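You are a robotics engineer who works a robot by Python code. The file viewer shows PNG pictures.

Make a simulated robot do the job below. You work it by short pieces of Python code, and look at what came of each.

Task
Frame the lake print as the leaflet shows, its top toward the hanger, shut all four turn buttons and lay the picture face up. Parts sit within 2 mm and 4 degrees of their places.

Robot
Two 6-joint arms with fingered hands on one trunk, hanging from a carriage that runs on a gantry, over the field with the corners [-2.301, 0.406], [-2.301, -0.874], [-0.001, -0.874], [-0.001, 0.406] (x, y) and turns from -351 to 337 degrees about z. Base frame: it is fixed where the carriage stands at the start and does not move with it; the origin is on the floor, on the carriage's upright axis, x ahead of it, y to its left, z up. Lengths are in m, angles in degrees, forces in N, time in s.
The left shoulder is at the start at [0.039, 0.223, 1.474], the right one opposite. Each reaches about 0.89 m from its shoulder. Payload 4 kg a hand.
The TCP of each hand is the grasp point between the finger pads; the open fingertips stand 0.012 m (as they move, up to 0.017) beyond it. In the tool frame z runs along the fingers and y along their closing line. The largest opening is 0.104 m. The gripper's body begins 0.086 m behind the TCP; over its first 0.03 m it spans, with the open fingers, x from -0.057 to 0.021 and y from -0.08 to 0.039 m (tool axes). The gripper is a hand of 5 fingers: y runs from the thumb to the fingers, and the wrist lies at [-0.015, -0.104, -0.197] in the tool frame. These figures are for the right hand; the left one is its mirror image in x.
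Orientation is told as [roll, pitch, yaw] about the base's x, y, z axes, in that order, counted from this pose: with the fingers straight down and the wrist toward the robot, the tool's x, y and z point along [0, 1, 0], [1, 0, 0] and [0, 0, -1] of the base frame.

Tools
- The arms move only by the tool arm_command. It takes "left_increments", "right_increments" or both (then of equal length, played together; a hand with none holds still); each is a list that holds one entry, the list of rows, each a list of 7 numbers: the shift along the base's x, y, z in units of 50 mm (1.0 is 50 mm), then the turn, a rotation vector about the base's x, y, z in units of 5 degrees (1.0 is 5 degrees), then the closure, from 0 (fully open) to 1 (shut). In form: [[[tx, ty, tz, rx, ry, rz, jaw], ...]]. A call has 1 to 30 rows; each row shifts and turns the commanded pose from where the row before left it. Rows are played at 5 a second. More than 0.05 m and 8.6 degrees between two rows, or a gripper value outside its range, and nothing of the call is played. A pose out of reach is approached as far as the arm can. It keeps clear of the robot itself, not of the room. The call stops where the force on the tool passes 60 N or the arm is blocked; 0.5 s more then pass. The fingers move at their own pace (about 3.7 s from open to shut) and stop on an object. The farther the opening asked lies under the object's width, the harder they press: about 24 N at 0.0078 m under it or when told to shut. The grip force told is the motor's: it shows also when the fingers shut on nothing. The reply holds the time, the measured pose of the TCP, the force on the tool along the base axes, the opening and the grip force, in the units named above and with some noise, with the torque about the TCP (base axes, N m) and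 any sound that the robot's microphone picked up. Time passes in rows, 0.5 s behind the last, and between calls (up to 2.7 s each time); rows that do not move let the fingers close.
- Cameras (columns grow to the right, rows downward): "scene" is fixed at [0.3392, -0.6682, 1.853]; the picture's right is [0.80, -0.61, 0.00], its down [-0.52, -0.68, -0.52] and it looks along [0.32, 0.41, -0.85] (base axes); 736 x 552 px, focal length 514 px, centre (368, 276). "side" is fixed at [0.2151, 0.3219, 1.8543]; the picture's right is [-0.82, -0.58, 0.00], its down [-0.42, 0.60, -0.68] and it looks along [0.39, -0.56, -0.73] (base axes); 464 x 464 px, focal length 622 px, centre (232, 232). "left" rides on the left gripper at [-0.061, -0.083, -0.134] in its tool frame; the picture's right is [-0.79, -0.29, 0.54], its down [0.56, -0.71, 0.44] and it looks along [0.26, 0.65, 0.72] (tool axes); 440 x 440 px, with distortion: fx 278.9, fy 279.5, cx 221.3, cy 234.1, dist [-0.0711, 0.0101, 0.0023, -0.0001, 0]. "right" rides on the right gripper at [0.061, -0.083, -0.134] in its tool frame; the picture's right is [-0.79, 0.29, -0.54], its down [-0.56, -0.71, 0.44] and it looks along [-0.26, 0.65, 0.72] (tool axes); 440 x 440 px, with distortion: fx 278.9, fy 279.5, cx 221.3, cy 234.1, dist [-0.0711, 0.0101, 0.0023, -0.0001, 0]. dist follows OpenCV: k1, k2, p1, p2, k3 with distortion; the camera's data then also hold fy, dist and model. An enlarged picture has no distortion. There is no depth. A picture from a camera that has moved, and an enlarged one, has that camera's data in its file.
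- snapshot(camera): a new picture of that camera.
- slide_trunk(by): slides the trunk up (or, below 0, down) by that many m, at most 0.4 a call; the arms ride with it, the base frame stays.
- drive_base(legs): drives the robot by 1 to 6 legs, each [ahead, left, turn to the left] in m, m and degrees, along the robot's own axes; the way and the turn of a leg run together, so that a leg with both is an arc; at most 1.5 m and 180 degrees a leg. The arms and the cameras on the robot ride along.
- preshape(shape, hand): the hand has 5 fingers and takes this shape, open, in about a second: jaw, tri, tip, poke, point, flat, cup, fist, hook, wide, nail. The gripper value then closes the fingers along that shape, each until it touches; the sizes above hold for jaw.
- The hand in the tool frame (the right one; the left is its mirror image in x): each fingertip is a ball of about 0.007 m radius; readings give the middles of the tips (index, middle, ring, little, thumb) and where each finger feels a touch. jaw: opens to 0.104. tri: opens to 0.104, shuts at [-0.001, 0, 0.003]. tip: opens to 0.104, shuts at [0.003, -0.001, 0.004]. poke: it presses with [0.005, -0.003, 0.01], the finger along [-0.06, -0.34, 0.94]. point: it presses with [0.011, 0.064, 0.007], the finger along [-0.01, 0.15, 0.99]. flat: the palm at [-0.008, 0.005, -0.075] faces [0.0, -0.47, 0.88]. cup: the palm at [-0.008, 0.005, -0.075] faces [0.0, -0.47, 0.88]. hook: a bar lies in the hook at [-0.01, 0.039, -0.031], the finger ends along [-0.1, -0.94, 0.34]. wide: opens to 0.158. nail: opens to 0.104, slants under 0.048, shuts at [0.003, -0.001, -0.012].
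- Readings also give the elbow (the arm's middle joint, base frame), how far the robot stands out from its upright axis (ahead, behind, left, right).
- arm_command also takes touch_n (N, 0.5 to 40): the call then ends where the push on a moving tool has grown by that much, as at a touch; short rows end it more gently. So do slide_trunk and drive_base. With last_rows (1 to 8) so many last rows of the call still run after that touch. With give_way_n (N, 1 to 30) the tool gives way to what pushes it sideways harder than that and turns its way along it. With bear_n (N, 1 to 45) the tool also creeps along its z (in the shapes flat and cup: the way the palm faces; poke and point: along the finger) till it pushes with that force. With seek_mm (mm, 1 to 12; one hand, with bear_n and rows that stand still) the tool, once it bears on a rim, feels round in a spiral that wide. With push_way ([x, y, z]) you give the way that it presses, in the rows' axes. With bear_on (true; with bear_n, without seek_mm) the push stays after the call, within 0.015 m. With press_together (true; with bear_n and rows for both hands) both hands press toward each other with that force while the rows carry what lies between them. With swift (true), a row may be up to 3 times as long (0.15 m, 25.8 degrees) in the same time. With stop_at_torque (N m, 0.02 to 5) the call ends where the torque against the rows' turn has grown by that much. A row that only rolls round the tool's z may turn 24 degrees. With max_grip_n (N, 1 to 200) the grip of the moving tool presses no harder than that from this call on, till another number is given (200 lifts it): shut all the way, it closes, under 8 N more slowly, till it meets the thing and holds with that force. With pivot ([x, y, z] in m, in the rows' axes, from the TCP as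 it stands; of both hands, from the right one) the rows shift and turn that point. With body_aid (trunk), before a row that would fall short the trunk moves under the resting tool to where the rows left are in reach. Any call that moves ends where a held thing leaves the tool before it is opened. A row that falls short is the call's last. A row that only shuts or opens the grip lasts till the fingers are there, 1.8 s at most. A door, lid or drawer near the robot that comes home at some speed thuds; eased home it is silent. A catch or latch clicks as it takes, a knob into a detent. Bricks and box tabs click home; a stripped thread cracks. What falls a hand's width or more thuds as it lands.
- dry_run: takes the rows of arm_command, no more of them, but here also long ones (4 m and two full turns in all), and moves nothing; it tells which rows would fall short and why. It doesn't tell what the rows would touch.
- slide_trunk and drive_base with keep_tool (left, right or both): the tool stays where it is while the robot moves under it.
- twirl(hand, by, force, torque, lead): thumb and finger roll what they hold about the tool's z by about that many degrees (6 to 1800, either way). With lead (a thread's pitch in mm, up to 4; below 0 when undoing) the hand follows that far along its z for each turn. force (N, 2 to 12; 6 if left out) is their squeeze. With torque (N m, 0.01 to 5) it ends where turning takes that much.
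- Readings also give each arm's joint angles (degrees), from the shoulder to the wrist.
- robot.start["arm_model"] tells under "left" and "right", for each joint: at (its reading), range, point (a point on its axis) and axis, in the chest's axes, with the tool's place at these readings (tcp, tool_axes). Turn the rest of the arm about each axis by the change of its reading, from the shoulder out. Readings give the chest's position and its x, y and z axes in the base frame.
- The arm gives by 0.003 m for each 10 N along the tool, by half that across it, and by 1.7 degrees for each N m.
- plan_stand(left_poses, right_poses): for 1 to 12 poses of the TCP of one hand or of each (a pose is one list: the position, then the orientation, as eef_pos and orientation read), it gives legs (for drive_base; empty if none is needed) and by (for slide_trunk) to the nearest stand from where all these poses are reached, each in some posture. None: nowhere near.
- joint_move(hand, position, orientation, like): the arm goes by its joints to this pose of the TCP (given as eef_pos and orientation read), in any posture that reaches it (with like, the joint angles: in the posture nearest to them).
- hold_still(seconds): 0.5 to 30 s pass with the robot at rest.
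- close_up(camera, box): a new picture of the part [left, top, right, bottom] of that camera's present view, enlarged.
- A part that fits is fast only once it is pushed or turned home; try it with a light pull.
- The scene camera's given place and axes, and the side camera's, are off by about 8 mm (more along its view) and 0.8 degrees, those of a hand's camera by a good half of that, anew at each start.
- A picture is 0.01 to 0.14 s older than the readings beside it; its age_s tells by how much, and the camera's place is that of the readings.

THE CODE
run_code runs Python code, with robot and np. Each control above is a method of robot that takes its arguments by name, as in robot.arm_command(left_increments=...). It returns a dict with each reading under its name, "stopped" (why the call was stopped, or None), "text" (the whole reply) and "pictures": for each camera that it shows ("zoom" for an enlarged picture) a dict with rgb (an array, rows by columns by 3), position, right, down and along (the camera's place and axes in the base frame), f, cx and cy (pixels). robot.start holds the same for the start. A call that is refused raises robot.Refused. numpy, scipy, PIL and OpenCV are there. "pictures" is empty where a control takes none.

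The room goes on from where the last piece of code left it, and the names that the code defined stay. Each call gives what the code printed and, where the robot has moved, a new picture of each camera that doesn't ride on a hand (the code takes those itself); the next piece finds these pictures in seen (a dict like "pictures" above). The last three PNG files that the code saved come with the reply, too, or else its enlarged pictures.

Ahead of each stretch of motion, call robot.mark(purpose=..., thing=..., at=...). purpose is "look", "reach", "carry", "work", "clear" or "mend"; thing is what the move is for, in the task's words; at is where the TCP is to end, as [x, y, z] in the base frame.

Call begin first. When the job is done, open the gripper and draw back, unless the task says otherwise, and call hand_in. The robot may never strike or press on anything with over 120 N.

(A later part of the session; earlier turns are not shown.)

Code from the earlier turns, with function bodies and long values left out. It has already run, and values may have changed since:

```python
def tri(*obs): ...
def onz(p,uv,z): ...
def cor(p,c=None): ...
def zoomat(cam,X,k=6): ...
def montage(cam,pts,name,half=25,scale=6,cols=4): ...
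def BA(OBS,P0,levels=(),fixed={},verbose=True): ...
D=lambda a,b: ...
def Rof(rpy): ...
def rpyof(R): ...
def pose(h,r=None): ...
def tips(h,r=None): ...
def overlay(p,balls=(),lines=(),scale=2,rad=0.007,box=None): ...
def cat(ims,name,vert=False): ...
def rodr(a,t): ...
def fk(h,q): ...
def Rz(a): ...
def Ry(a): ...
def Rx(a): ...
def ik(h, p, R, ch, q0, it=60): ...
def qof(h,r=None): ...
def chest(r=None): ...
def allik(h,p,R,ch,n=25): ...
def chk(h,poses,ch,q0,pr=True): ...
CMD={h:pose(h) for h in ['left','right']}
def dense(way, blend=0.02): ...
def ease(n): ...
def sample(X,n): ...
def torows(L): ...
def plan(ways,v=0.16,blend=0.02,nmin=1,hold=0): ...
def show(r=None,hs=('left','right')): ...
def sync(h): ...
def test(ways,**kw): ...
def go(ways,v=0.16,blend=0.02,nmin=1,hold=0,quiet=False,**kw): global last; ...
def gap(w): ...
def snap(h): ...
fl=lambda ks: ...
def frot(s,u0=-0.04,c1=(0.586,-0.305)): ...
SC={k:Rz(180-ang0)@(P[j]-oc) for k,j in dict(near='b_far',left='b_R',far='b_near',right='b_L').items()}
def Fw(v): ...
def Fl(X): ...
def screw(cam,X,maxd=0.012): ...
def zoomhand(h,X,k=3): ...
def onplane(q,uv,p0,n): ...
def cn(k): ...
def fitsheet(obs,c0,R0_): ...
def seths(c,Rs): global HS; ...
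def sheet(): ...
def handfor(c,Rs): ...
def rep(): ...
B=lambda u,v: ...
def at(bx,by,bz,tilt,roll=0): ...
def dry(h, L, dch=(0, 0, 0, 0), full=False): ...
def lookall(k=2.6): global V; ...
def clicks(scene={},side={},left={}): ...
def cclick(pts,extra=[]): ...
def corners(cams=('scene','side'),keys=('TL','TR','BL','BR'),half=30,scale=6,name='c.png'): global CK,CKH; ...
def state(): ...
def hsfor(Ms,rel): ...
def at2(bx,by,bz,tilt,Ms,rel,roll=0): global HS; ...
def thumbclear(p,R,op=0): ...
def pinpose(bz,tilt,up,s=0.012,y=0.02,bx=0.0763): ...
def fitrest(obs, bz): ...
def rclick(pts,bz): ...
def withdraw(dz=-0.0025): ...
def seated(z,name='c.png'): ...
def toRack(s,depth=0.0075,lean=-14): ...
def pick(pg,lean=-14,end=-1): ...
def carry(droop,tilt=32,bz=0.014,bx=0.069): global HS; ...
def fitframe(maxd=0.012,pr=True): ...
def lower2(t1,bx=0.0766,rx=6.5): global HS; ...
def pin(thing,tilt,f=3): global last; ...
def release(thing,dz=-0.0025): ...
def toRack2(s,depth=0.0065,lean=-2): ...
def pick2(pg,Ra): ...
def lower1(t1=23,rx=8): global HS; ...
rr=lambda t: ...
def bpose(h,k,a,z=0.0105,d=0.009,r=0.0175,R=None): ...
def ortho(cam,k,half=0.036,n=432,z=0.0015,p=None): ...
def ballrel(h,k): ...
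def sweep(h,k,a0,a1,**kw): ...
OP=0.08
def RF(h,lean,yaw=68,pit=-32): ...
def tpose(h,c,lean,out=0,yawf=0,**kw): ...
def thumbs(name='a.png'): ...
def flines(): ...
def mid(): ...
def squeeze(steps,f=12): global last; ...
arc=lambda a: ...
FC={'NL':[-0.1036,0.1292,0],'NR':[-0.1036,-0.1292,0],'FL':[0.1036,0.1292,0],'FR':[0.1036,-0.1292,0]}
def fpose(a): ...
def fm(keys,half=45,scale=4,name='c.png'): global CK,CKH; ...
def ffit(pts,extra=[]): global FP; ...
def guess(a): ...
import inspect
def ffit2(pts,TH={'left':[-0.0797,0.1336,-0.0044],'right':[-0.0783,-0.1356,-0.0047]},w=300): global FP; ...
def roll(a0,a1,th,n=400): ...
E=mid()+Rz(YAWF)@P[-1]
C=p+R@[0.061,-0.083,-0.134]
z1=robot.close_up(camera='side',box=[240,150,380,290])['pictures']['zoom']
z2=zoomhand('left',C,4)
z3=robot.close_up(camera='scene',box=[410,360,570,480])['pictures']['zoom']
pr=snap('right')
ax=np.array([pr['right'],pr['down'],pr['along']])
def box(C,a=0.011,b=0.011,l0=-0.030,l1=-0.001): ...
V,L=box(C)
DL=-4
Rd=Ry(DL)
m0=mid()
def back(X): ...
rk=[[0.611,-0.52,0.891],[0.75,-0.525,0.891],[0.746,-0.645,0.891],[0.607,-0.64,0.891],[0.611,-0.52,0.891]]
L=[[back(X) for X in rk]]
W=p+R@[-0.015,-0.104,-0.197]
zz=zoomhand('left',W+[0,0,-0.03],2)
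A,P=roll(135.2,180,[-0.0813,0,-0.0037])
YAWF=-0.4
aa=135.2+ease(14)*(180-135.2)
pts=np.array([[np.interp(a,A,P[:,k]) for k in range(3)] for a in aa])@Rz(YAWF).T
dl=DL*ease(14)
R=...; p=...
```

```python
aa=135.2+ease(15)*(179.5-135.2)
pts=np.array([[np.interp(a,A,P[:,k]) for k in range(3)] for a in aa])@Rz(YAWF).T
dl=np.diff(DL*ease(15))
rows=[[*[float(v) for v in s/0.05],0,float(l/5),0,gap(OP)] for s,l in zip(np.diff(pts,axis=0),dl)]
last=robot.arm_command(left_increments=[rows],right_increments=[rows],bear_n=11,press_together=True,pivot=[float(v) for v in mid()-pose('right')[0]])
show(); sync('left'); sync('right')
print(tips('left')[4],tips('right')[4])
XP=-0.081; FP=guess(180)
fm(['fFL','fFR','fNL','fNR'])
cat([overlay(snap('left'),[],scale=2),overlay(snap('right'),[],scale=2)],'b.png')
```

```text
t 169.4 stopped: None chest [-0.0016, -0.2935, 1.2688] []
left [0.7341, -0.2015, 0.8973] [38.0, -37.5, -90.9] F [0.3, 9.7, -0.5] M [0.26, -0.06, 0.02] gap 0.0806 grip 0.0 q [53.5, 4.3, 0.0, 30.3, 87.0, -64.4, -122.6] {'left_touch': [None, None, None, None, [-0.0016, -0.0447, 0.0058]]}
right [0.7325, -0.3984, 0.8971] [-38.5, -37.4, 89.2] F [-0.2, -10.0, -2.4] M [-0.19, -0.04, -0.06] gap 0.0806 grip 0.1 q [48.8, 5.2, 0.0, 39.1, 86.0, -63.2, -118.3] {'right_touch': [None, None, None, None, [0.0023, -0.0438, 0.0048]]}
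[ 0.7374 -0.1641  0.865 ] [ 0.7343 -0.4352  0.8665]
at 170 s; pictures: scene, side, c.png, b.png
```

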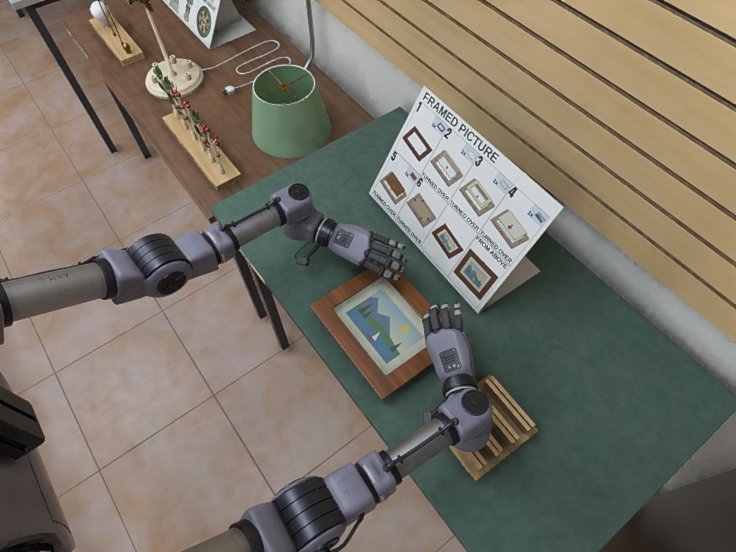

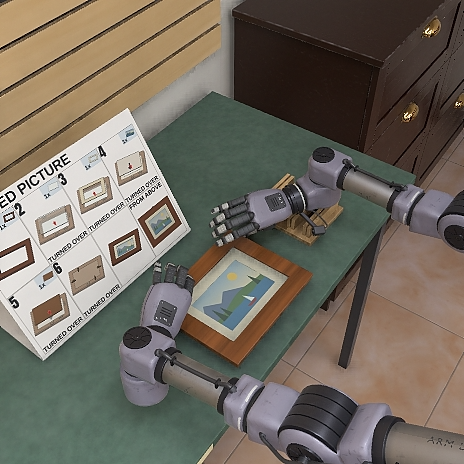

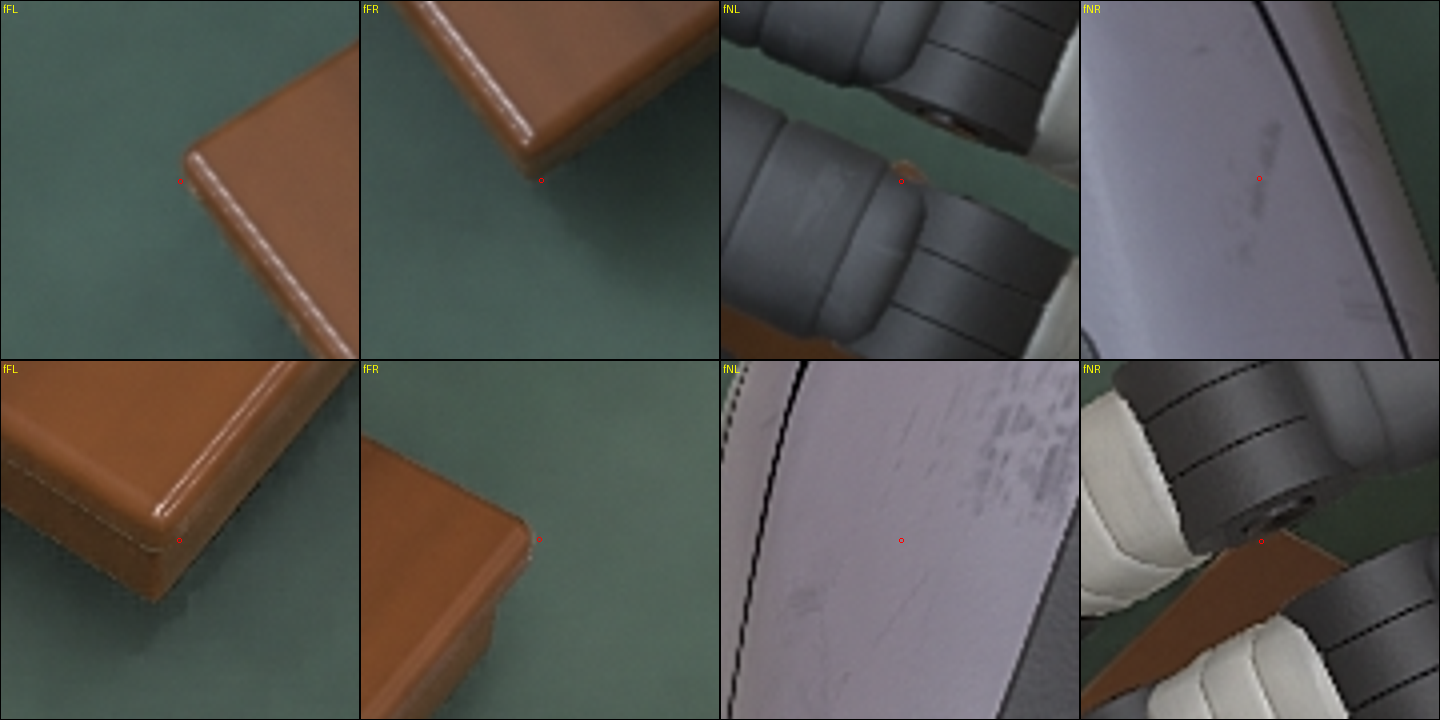

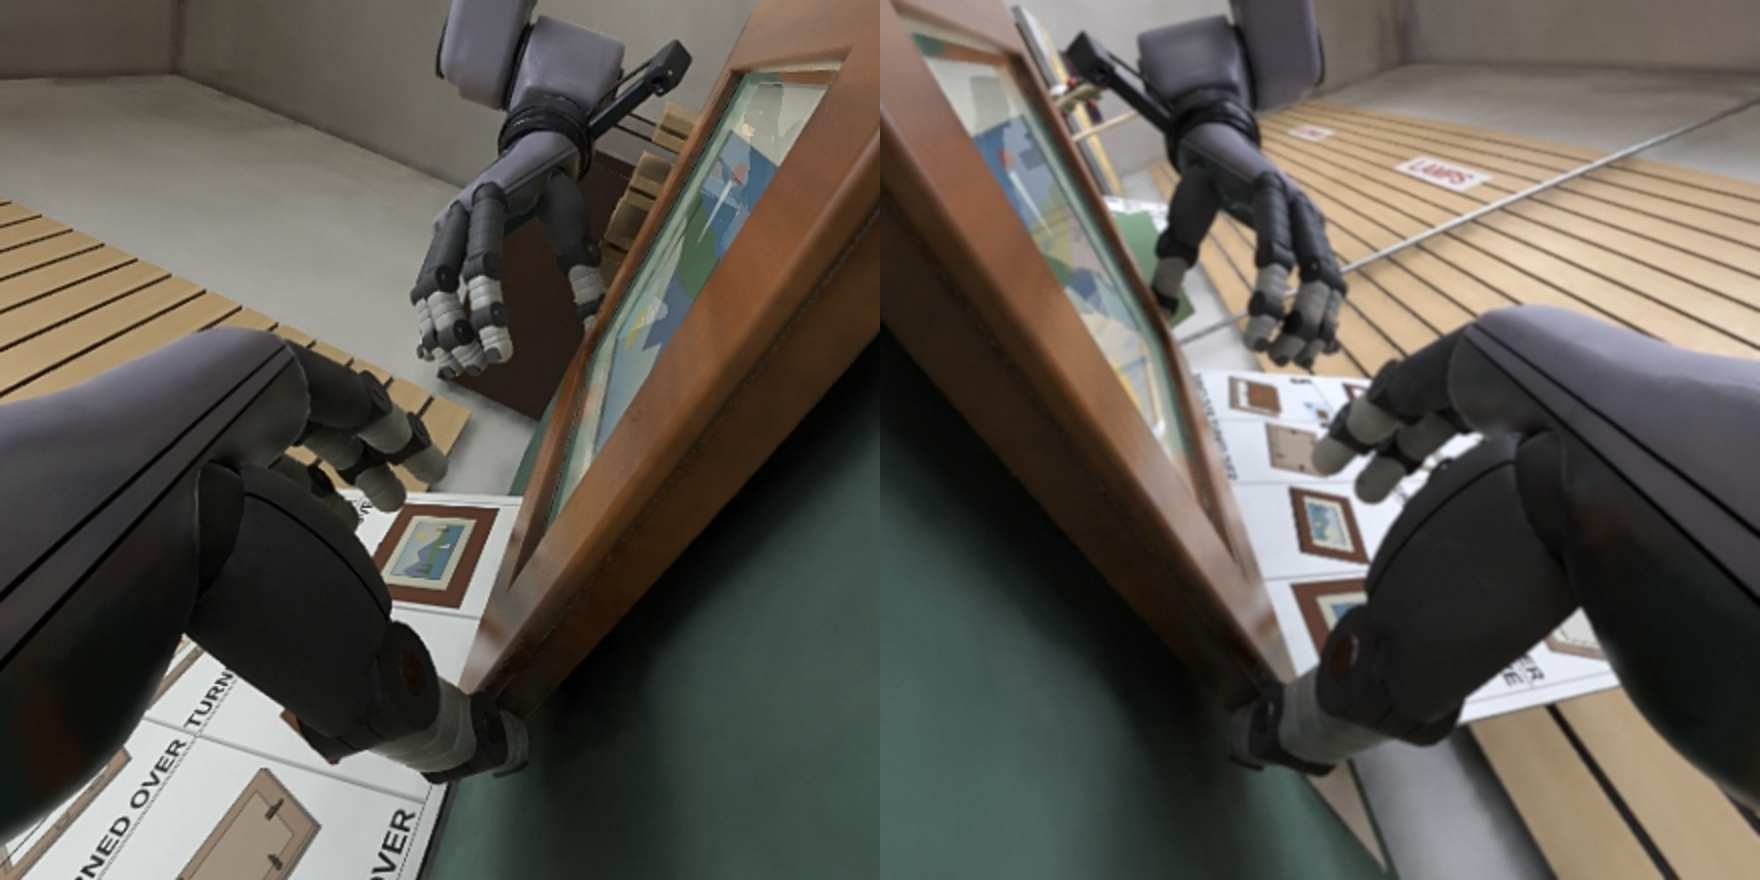

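```python
obs=[CK[int(y//CKH)](x,y%CKH) for x,y in [(181,157),(532,160),(903,158),(535,541),(155,601)]]
obs[-1]=('FL',*obs[-1][1:])
ffit([],extra=obs)
print([(k,(FP[0]+FP[1]@np.array(FC[k])).round(4)) for k in ('NL','NR','FL','FR')])
def edges(z,a,b): return [[FP[0]+FP[1]@np.array([i*a,j*b,z])*1 for i,j in seg] for seg in [[(t,s) for t in np.linspace(-1,0.2,13)] for s in (1,-1)]]
ims=[]
for h,s in (('left',1),('right',-1)):
    zz=zoomhand(h,FP[0]+FP[1]@[-0.01,s*0.129,0],2)
    zz=dict(zz); zz['rgb']=(255*(zz['rgb']/255.)**0.5).astype(np.uint8)
    ims.append(overlay(zz,[],edges(0,0.1036,0.1292)+edges(-0.0103,0.1036,0.1292),scale=2))
cat(ims,'a.png')
```

```text
res [-0.3  0.3 -0.1  0.1  0.1  0.  -0.2 -0.1 -0.2 -0.2] centre [ 0.6554 -0.2979  0.8626] tilt,roll,yaw [179.6  -0.1  -0.6]
left thumb in frame [-80.7 134.7  -2.1]
right thumb in frame [ -80.4 -136.5   -3.2]
low edge [array([ 0.551 , -0.1658,  0.8768]), array([ 0.5484, -0.4278,  0.8771]), array([ 0.5531, -0.1679,  0.8618]), array([ 0.5505, -0.4259,  0.8622])]
[('NL', array([ 0.7603, -0.1698,  0.8631])), ('NR', array([ 0.7577, -0.4282,  0.8634])), ('FL', array([ 0.5531, -0.1677,  0.8618])), ('FR', array([ 0.5505, -0.4261,  0.8622]))]
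at 170 s; pictures: a.png
```

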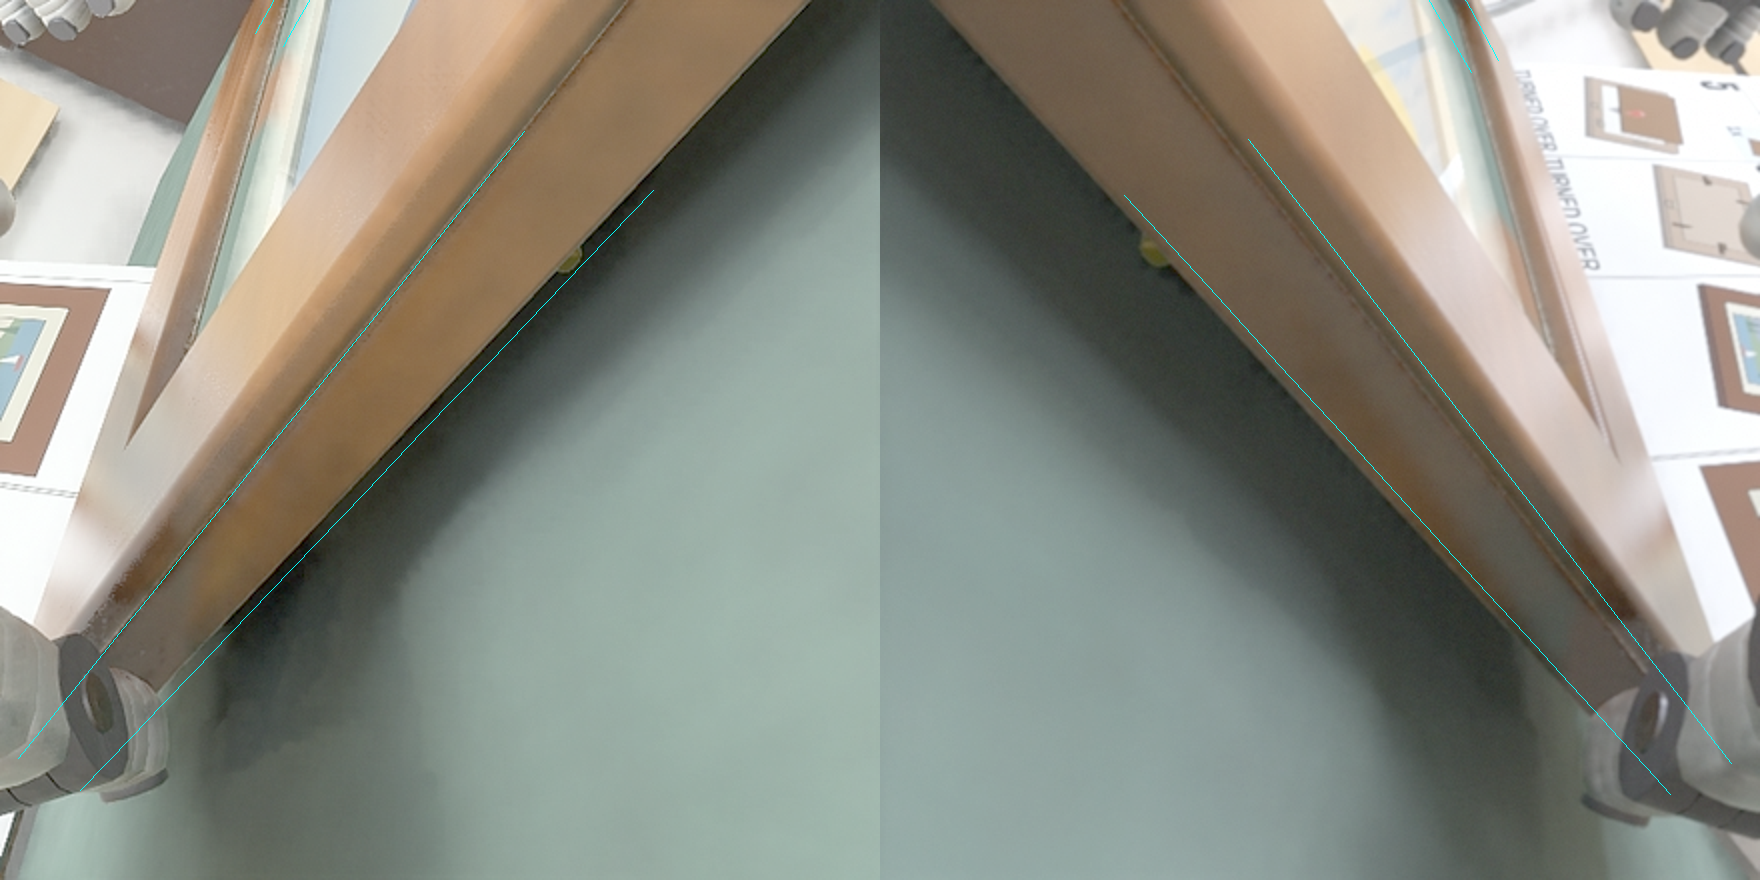

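```python
squeeze([[0,0,-0.0014],[0,0,0]],f=9)
robot.mark(purpose='clear',thing='framed picture',at=[float(v) for v in pose('right')[0]+[-0.012,-0.02,0.03]])
W={}
p,R=CMD['left']; W['left']=[[0,0.0015,0],[0,0.002,0],[0,0.003,0],[0,0.006,0],[-0.001,0.012,0],[-0.002,0.016,0],[-0.003,0.016,0],[-0.002,0.008,0]]
W['right']=[[0,-0.0015,0],[0,-0.002,0],[0,-0.003,0],[-0.001,-0.003,0.001],[-0.003,-0.003,0.006],[-0.003,-0.003,0.009],[-0.003,-0.003,0.009],[-0.002,-0.0015,0.005]]
rows={h+'_increments':[[[*[v/0.05 for v in s],0,0,0,gap(OP)] for s in W[h]]] for h in W}
t=robot.dry_run(**rows)['text']; print(t)
if 'every row' in t.split('\n')[0]:
    last=robot.arm_command(**rows); show(); sync('left'); sync('right')
    fm(['fFL','fFR','fNL','fNR'])
    cat([overlay(snap('left'),[],scale=2),overlay(snap('right'),[],scale=2)],'b.png')
```

```text
t 170.3 stopped: None chest [-0.0013, -0.2935, 1.2688] []
left [0.7338, -0.2021, 0.8962] [38.0, -37.5, -90.9] F [0.2, 9.2, 0.5] M [0.3, -0.02, 0.02] gap 0.0774 grip 0.1 q [54.1, 4.4, 0.0, 28.8, 87.4, -64.5, -123.6] {'left_touch': [None, None, None, None, [-0.0017, -0.0438, 0.0053]]}
right [0.733, -0.3975, 0.897] [-38.5, -37.4, 89.3] F [0.2, -9.2, -0.7] M [-0.27, 0.03, -0.01] gap 0.0805 grip 0.1 q [49.2, 5.2, 0.0, 38.4, 86.1, -63.3, -118.7] {'right_touch': [None, None, None, None, [0.0021, -0.044, 0.0048]]}
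["left joints allow a turn about the tool's z of: [0.0, -70.0]", "right joints allow a turn about the tool's z of: [70.0, -10.0]"]
left thumb [ 0.7347 -0.1653  0.8655] [-0.0009, -0.0479, 0.0017] touch rel [ 1.5 -5.3 -0.1]
right thumb [ 0.7349 -0.4343  0.8664] [-0.0006, -0.0478, 0.003] touch rel [-0.9  4.9 -0.1]
every row is in reach
left fingertips at the last pose, as now bent (base frame): [[0.72, -0.184, 0.92], [0.736, -0.177, 0.929], [0.749, -0.168, 0.942], [0.759, -0.152, 0.961], [0.729, -0.105, 0.867]]
right fingertips at the last pose, as now bent (base frame): [[0.717, -0.371, 0.95], [0.732, -0.378, 0.959], [0.745, -0.388, 0.972], [0.755, -0.405, 0.991], [0.723, -0.45, 0.896]]
t 172.4 stopped: None chest [-0.0011, -0.2936, 1.2688] []
left [0.7264, -0.1428, 0.8979] [38.4, -38.1, -91.3] F [-0.9, 0.5, -0.4] M [0.01, 0.0, 0.01] gap 0.0789 grip 0.1 q [53.5, 10.0, 0.0, 29.2, 91.0, -69.5, -124.3] {}
right [0.7211, -0.4124, 0.9284] [-38.4, -38.1, 89.5] F [0.3, -0.3, -0.9] M [0.01, -0.04, 0.03] gap 0.0817 grip 0.1 q [42.5, 7.0, 0.0, 55.7, 83.5, -65.1, -106.9] {}
at 172 s; pictures: scene, side, c.png, b.png
```

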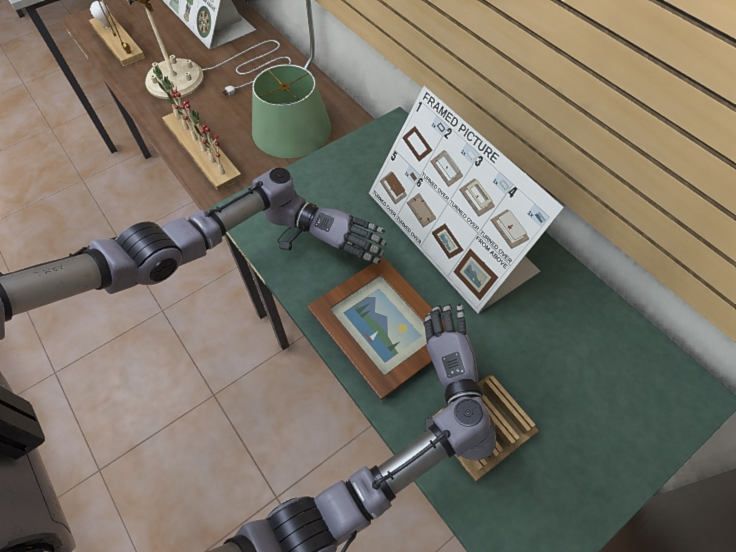

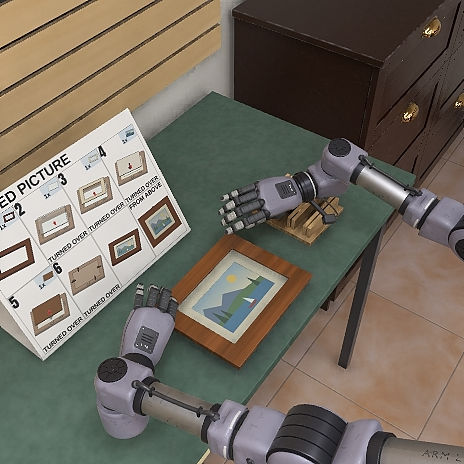

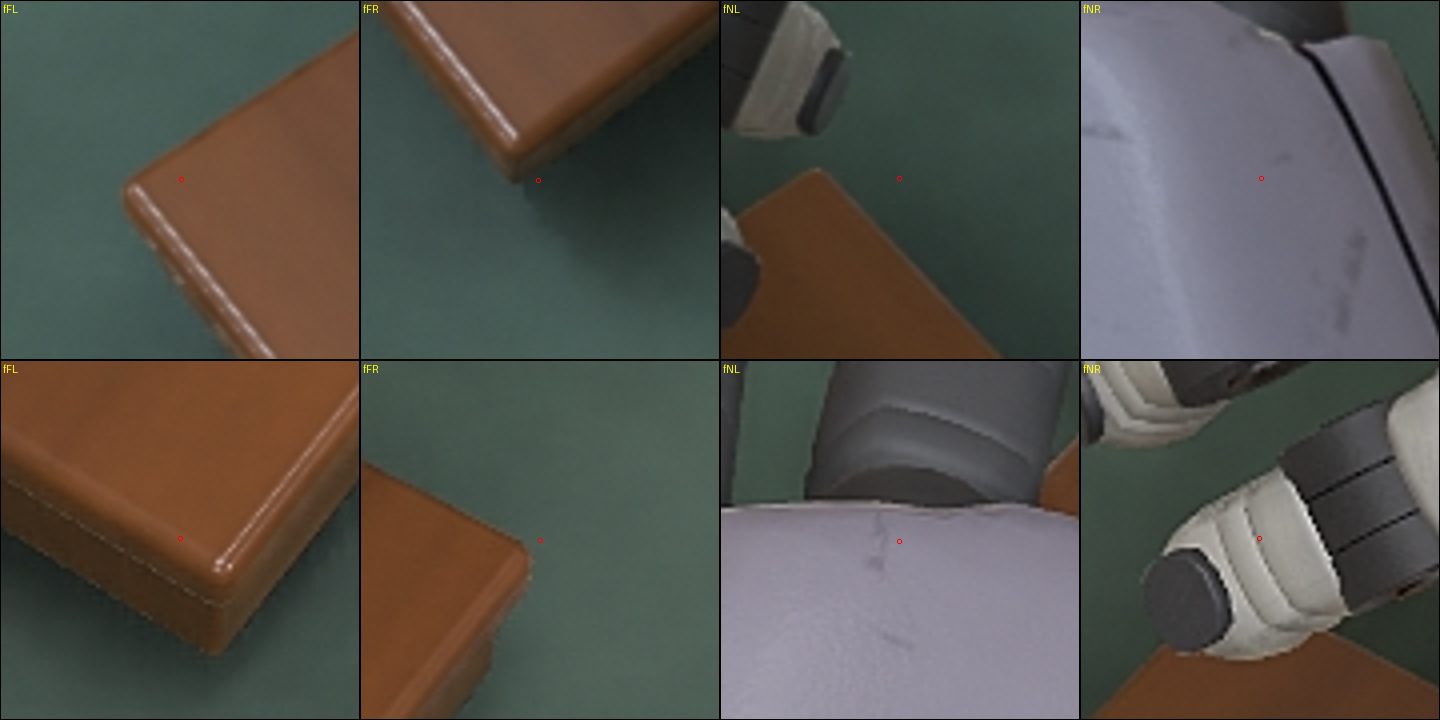

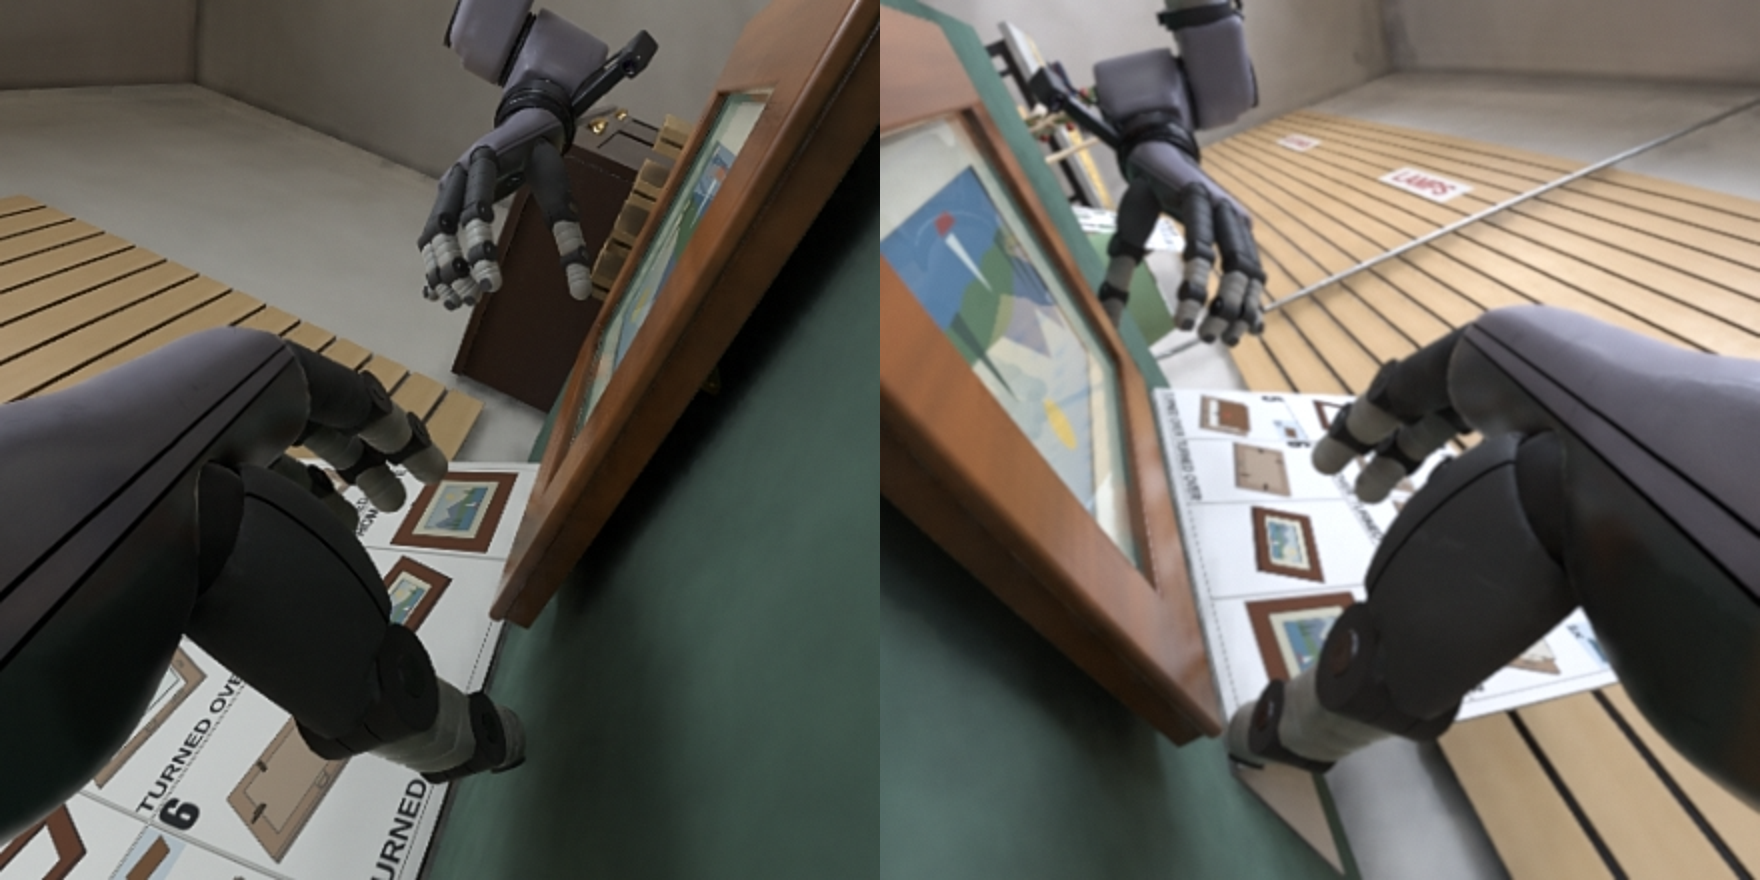

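```python
FP0=FP
obs=[CK[int(y//CKH)](x,y%CKH) for x,y in [(120,191),(517,159),(818,166),(534,563),(217,656)]]
obs[-1]=('FL',*obs[-1][1:])
ffit([],extra=obs)
for k in SC: print(k,(FP[0]+FP[1]@SC[k]).round(4),'moved mm',(1000*(FP[0]+FP[1]@SC[k]-FP0[0]-FP0[1]@SC[k])).round(1))
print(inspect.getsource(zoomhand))
def avgzoom(h,X,k,n=8,g=0.5,gain=1):
    Z=[zoomhand(h,X,k)]
    z=dict(Z[0]); z['rgb']=(255*np.clip(gain*z['rgb']/255.,0,1)**g).astype(np.uint8); return z
X=FP[0]+FP[1]@SC['left']
cat([overlay(avgzoom('left',X,6,gain=3),[X],scale=2,rad=0.002),overlay(avgzoom('left',X,2,gain=3),[X],scale=2,rad=0.002)],'a.png')
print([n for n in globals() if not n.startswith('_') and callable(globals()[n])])
```

```text
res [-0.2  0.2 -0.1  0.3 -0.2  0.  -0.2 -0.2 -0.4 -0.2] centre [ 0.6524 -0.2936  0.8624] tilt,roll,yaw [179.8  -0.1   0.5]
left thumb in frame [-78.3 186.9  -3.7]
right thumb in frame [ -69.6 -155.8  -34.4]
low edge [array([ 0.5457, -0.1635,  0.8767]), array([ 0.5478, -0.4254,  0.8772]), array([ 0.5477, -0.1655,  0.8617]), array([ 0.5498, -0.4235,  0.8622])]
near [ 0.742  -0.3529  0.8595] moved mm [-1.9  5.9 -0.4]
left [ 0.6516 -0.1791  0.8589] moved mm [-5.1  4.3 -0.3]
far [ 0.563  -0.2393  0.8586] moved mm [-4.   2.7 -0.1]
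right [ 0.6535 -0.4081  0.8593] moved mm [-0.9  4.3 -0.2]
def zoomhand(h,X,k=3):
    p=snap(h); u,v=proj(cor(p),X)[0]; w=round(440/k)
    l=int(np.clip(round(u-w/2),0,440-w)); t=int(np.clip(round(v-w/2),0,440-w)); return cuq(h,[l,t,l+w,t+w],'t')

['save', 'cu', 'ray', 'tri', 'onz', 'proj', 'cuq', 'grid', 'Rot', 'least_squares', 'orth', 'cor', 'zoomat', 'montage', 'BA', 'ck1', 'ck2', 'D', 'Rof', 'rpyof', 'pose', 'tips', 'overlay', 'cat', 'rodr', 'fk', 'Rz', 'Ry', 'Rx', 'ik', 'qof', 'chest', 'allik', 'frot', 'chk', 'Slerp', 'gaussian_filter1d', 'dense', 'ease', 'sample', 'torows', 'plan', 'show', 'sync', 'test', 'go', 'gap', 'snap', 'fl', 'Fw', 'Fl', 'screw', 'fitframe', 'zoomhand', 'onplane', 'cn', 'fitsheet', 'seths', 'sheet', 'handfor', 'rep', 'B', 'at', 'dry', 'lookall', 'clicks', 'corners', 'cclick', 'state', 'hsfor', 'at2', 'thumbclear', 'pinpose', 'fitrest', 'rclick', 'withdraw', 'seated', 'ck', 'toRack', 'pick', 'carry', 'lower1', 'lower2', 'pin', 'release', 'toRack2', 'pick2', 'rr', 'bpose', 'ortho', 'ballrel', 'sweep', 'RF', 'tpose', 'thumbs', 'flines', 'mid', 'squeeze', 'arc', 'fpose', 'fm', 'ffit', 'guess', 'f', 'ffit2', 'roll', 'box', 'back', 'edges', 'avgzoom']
at 172 s; pictures: a.png
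```

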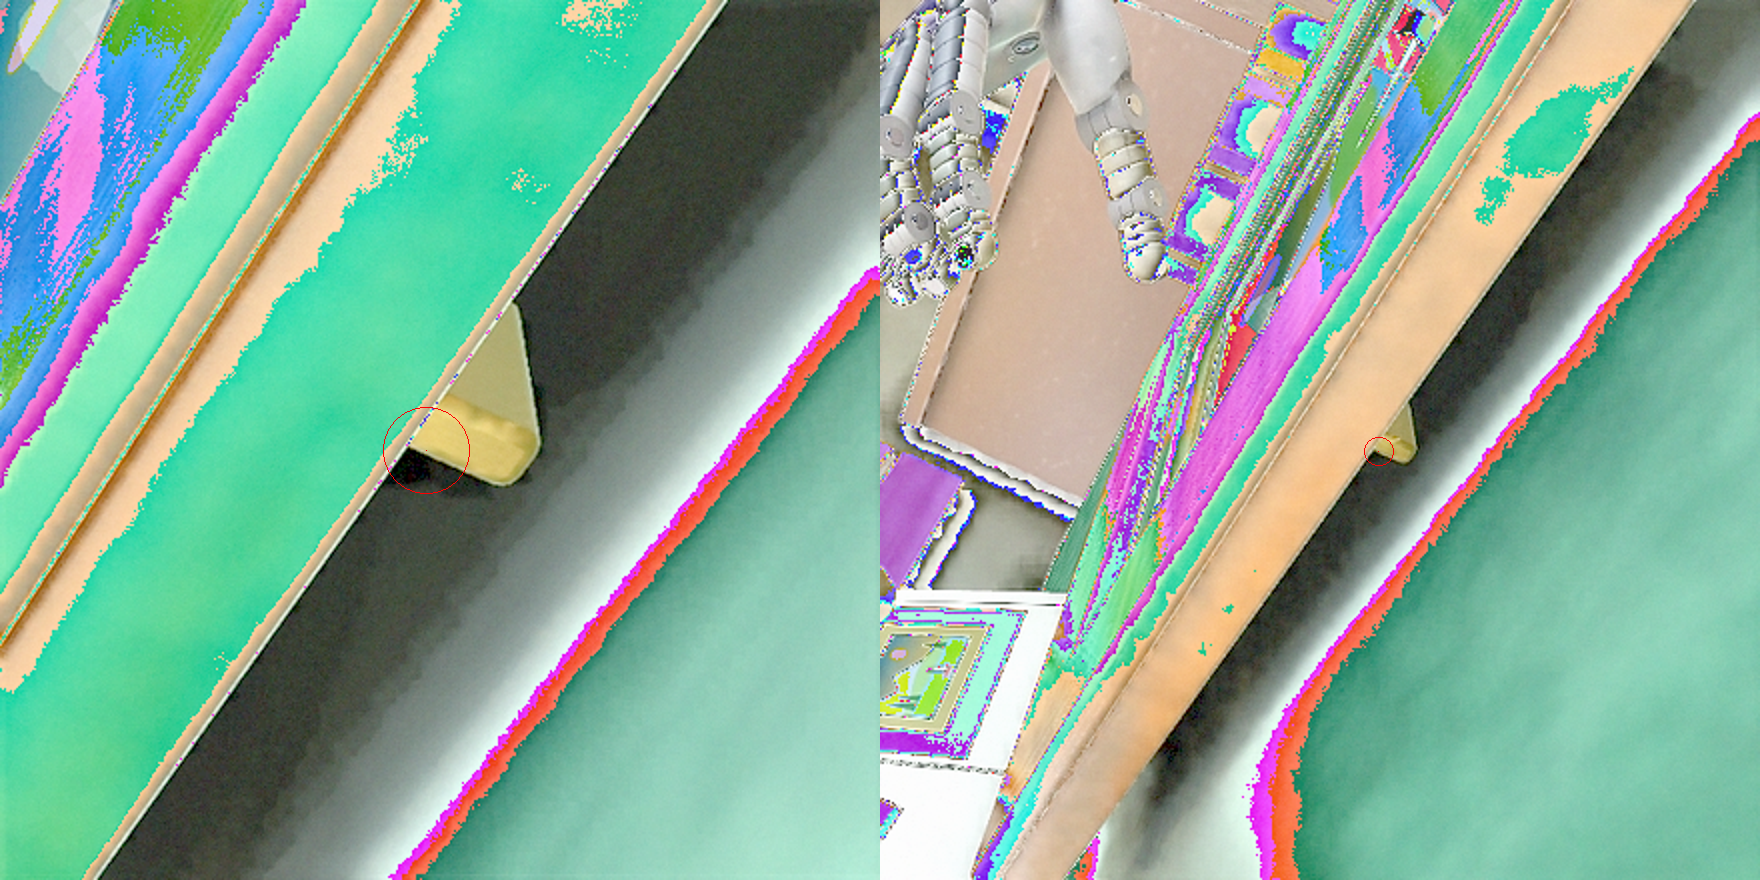

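```python
def bright(z,gain=3,g=0.6):
    z=dict(z); z['rgb']=(255*np.clip(gain*(z['rgb']/255.),0,1)**g).astype(np.uint8); return z
zl=bright(zoomhand('left',X,6))
def inF(X): return 1000*FP[1].T@(np.array(X)-FP[0])
a=inF(onz(cor(zl),(541/2,447/2),0.8512)); b=inF(onz(cor(zl),(519/2,302/2),0.8512)); print(a,b,np.degrees(np.arctan2(*(b-a)[[1,0]])))
INW={'near':0,'left':-90,'far':180,'right':90}
def fin(k,d=0,r0=0.006,r1=0.018,w=0.0015):
    Rb=Rz(INW[k]+d); o=SC[k]*[1,1,0]
    V=[FP[0]+FP[1]@(o+Rb@[r,s*w,z]) for z in (0.0015,0.011) for r,s in ((r0,1),(r1,1),(r1,-1),(r0,-1))]
    return [[V[i] for i in (0,1,2,3,0)],[V[i] for i in (4,5,6,7,4)]]+[[V[i],V[i+4]] for i in range(4)]
cat([overlay(zl,[],fin('left'),scale=2),overlay(zl,[],fin('left',-20),scale=2)],'a.png')
```

```text
[ -1.9043 102.9352  10.9758] [-1.7225 84.7663 11.01  ] -89.42686258515879
at 172 s; pictures: a.png
```

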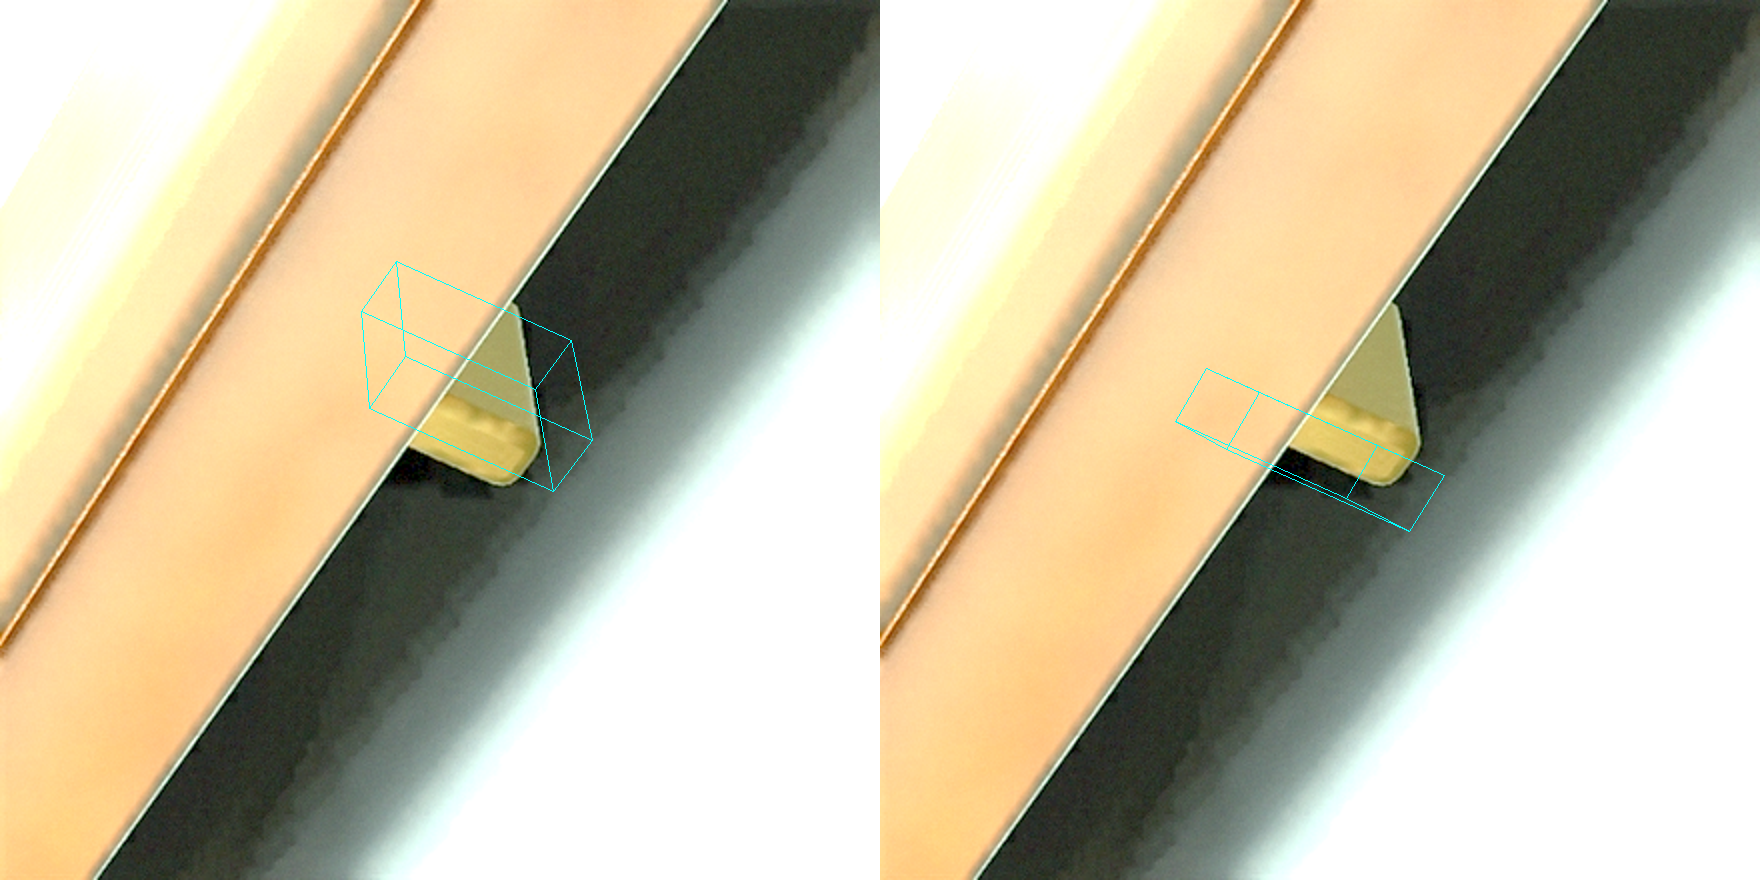

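```python
ps=dict(seen['scene']); ps['cam']='scene'
print([onz(cor(ps),uv,0.8505).round(3) for uv in [(212,206),(262,279),(440,512)]])
pl,Rl=CMD['left']; CL=np.array([-0.061,-0.083,-0.134]); print('cam now',pl+Rl@CL)
def campose(c,d): R=Ry(d)@Rl; return np.array(c)-R@CL,R
prr,Rr=CMD['right']
W={'left':[(*campose([0.495,-0.02,0.890],-18),gap(0.095)),(*campose([0.455,-0.02,0.862],-25),0)],
   'right':[(prr+[-0.06,-0.015,0.05],Rr,gap(0.09)),(np.array([0.47,-0.47,1.03]),Rr,0)]}
for p,R,j in W['left']: print(p.round(3),'thumb',(p+R@[0,-0.06,0.002]).round(3),'index',(p+R@[-0.011,0.058,0.003]).round(3),'wrist',(p+R@[0.015,-0.104,-0.197]).round(3))
test(W,v=0.14,blend=0.02)
```

```text
[array([0.517, 0.235, 0.85 ]), array([ 0.506, -0.029,  0.85 ]), array([ 0.51 , -0.649,  0.85 ])]
cam now [ 0.5978 -0.0331  0.8995]
[ 0.618 -0.13   0.928] thumb [ 0.632 -0.083  0.893] index [ 0.601 -0.181  0.953] wrist [0.497 0.056 0.957]
[ 0.572 -0.13   0.915] thumb [ 0.59  -0.083  0.881] index [ 0.553 -0.181  0.937] wrist [0.448 0.056 0.928]
left 13 rows; err 0.0001 qmin [  10.   10.   32.   91.  -69. -131.] qmax [  52.   21.   91.  110.  -60. -115.] step [5. 1. 8. 3. 1. 3.]
right 13 rows; err 0.0001 qmin [  -1.    6.   55.   79.  -67. -107.] qmax [ 43.  39. 131.  92. -47. -68.] step [4. 5. 9. 2. 4. 5.]
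every row is in reach
left fingertips at the last pose, as now bent (base frame): [[0.557, -0.171, 0.932], [0.567, -0.164, 0.947], [0.574, -0.155, 0.964], [0.575, -0.139, 0.986], [0.588, -0.093, 0.887]]
right fingertips at the last pose, as now bent (base frame): [[0.466, -0.428, 1.051], [0.481, -0.436, 1.061], [0.494, -0.446, 1.073], [0.504, -0.462, 1.092], [0.472, -0.507, 0.998]]
at 172 s; pictures: scene, side
```

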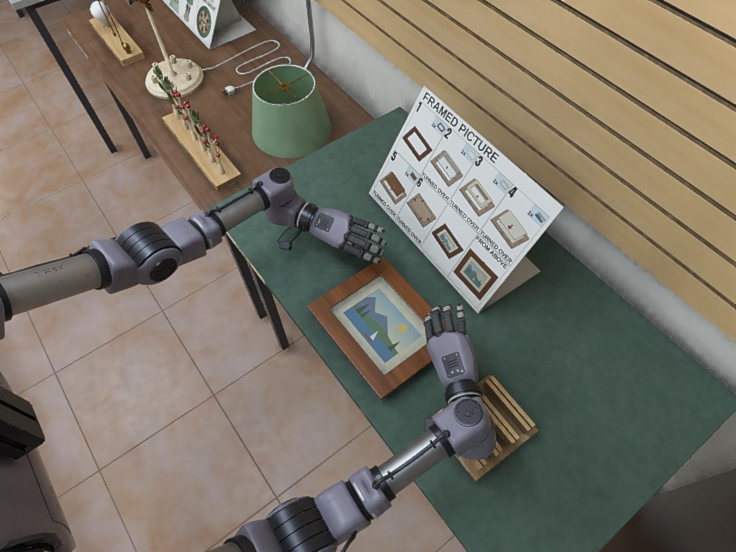

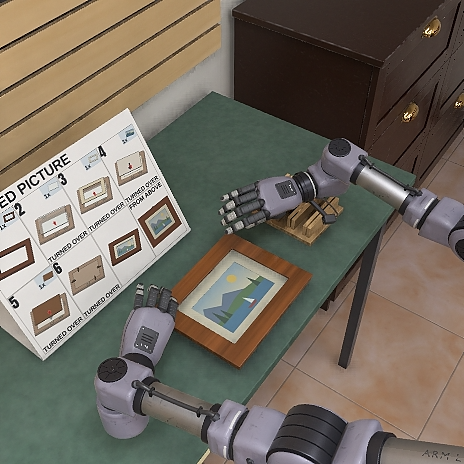

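```python
robot.mark(purpose='clear',thing='framed picture',at=[float(v) for v in W['left'][-1][0]])
go(W,v=0.14,blend=0.02)
pl_=snap('left'); print(pl_['position'])
ZZ={}; ims=[]
for k in SC:
    X=FP[0]+FP[1]@(SC[k]*[1,1,0]+Rz(INW[k])@[0.018,0,0.006])
    ZZ[k]=zoomhand('left',X,6)
    ims.append(overlay(bright(ZZ[k],1.5,0.6),[],fin(k,0,0.007,0.025),scale=2))
cat([cat(ims[:2],None),cat(ims[2:],None)],'a.png',vert=True)
cat([overlay(pl_,[],scale=2)],'b.png')
```

```text
t 175.4 stopped: None chest [-0.0012, -0.2936, 1.2688] []
left [0.5726, -0.128, 0.9147] [68.9, -33.5, -109.6] F [0.0, 0.7, 0.1] M [-0.05, 0.01, 0.01] gap 0.1022 grip 0.2 q [10.6, 20.1, 0.0, 90.5, 110.1, -60.4, -131.6] {}
right [0.4703, -0.4687, 1.0298] [-38.6, -38.2, 89.4] F [0.1, 0.2, -1.3] M [-0.01, -0.02, 0.0] gap 0.1011 grip 0.0 q [-2.1, 40.3, 0.0, 130.8, 92.4, -45.9, -68.7] {}
[ 0.454  -0.017   0.8618]
at 175 s; pictures: scene, side, a.png, b.png
```

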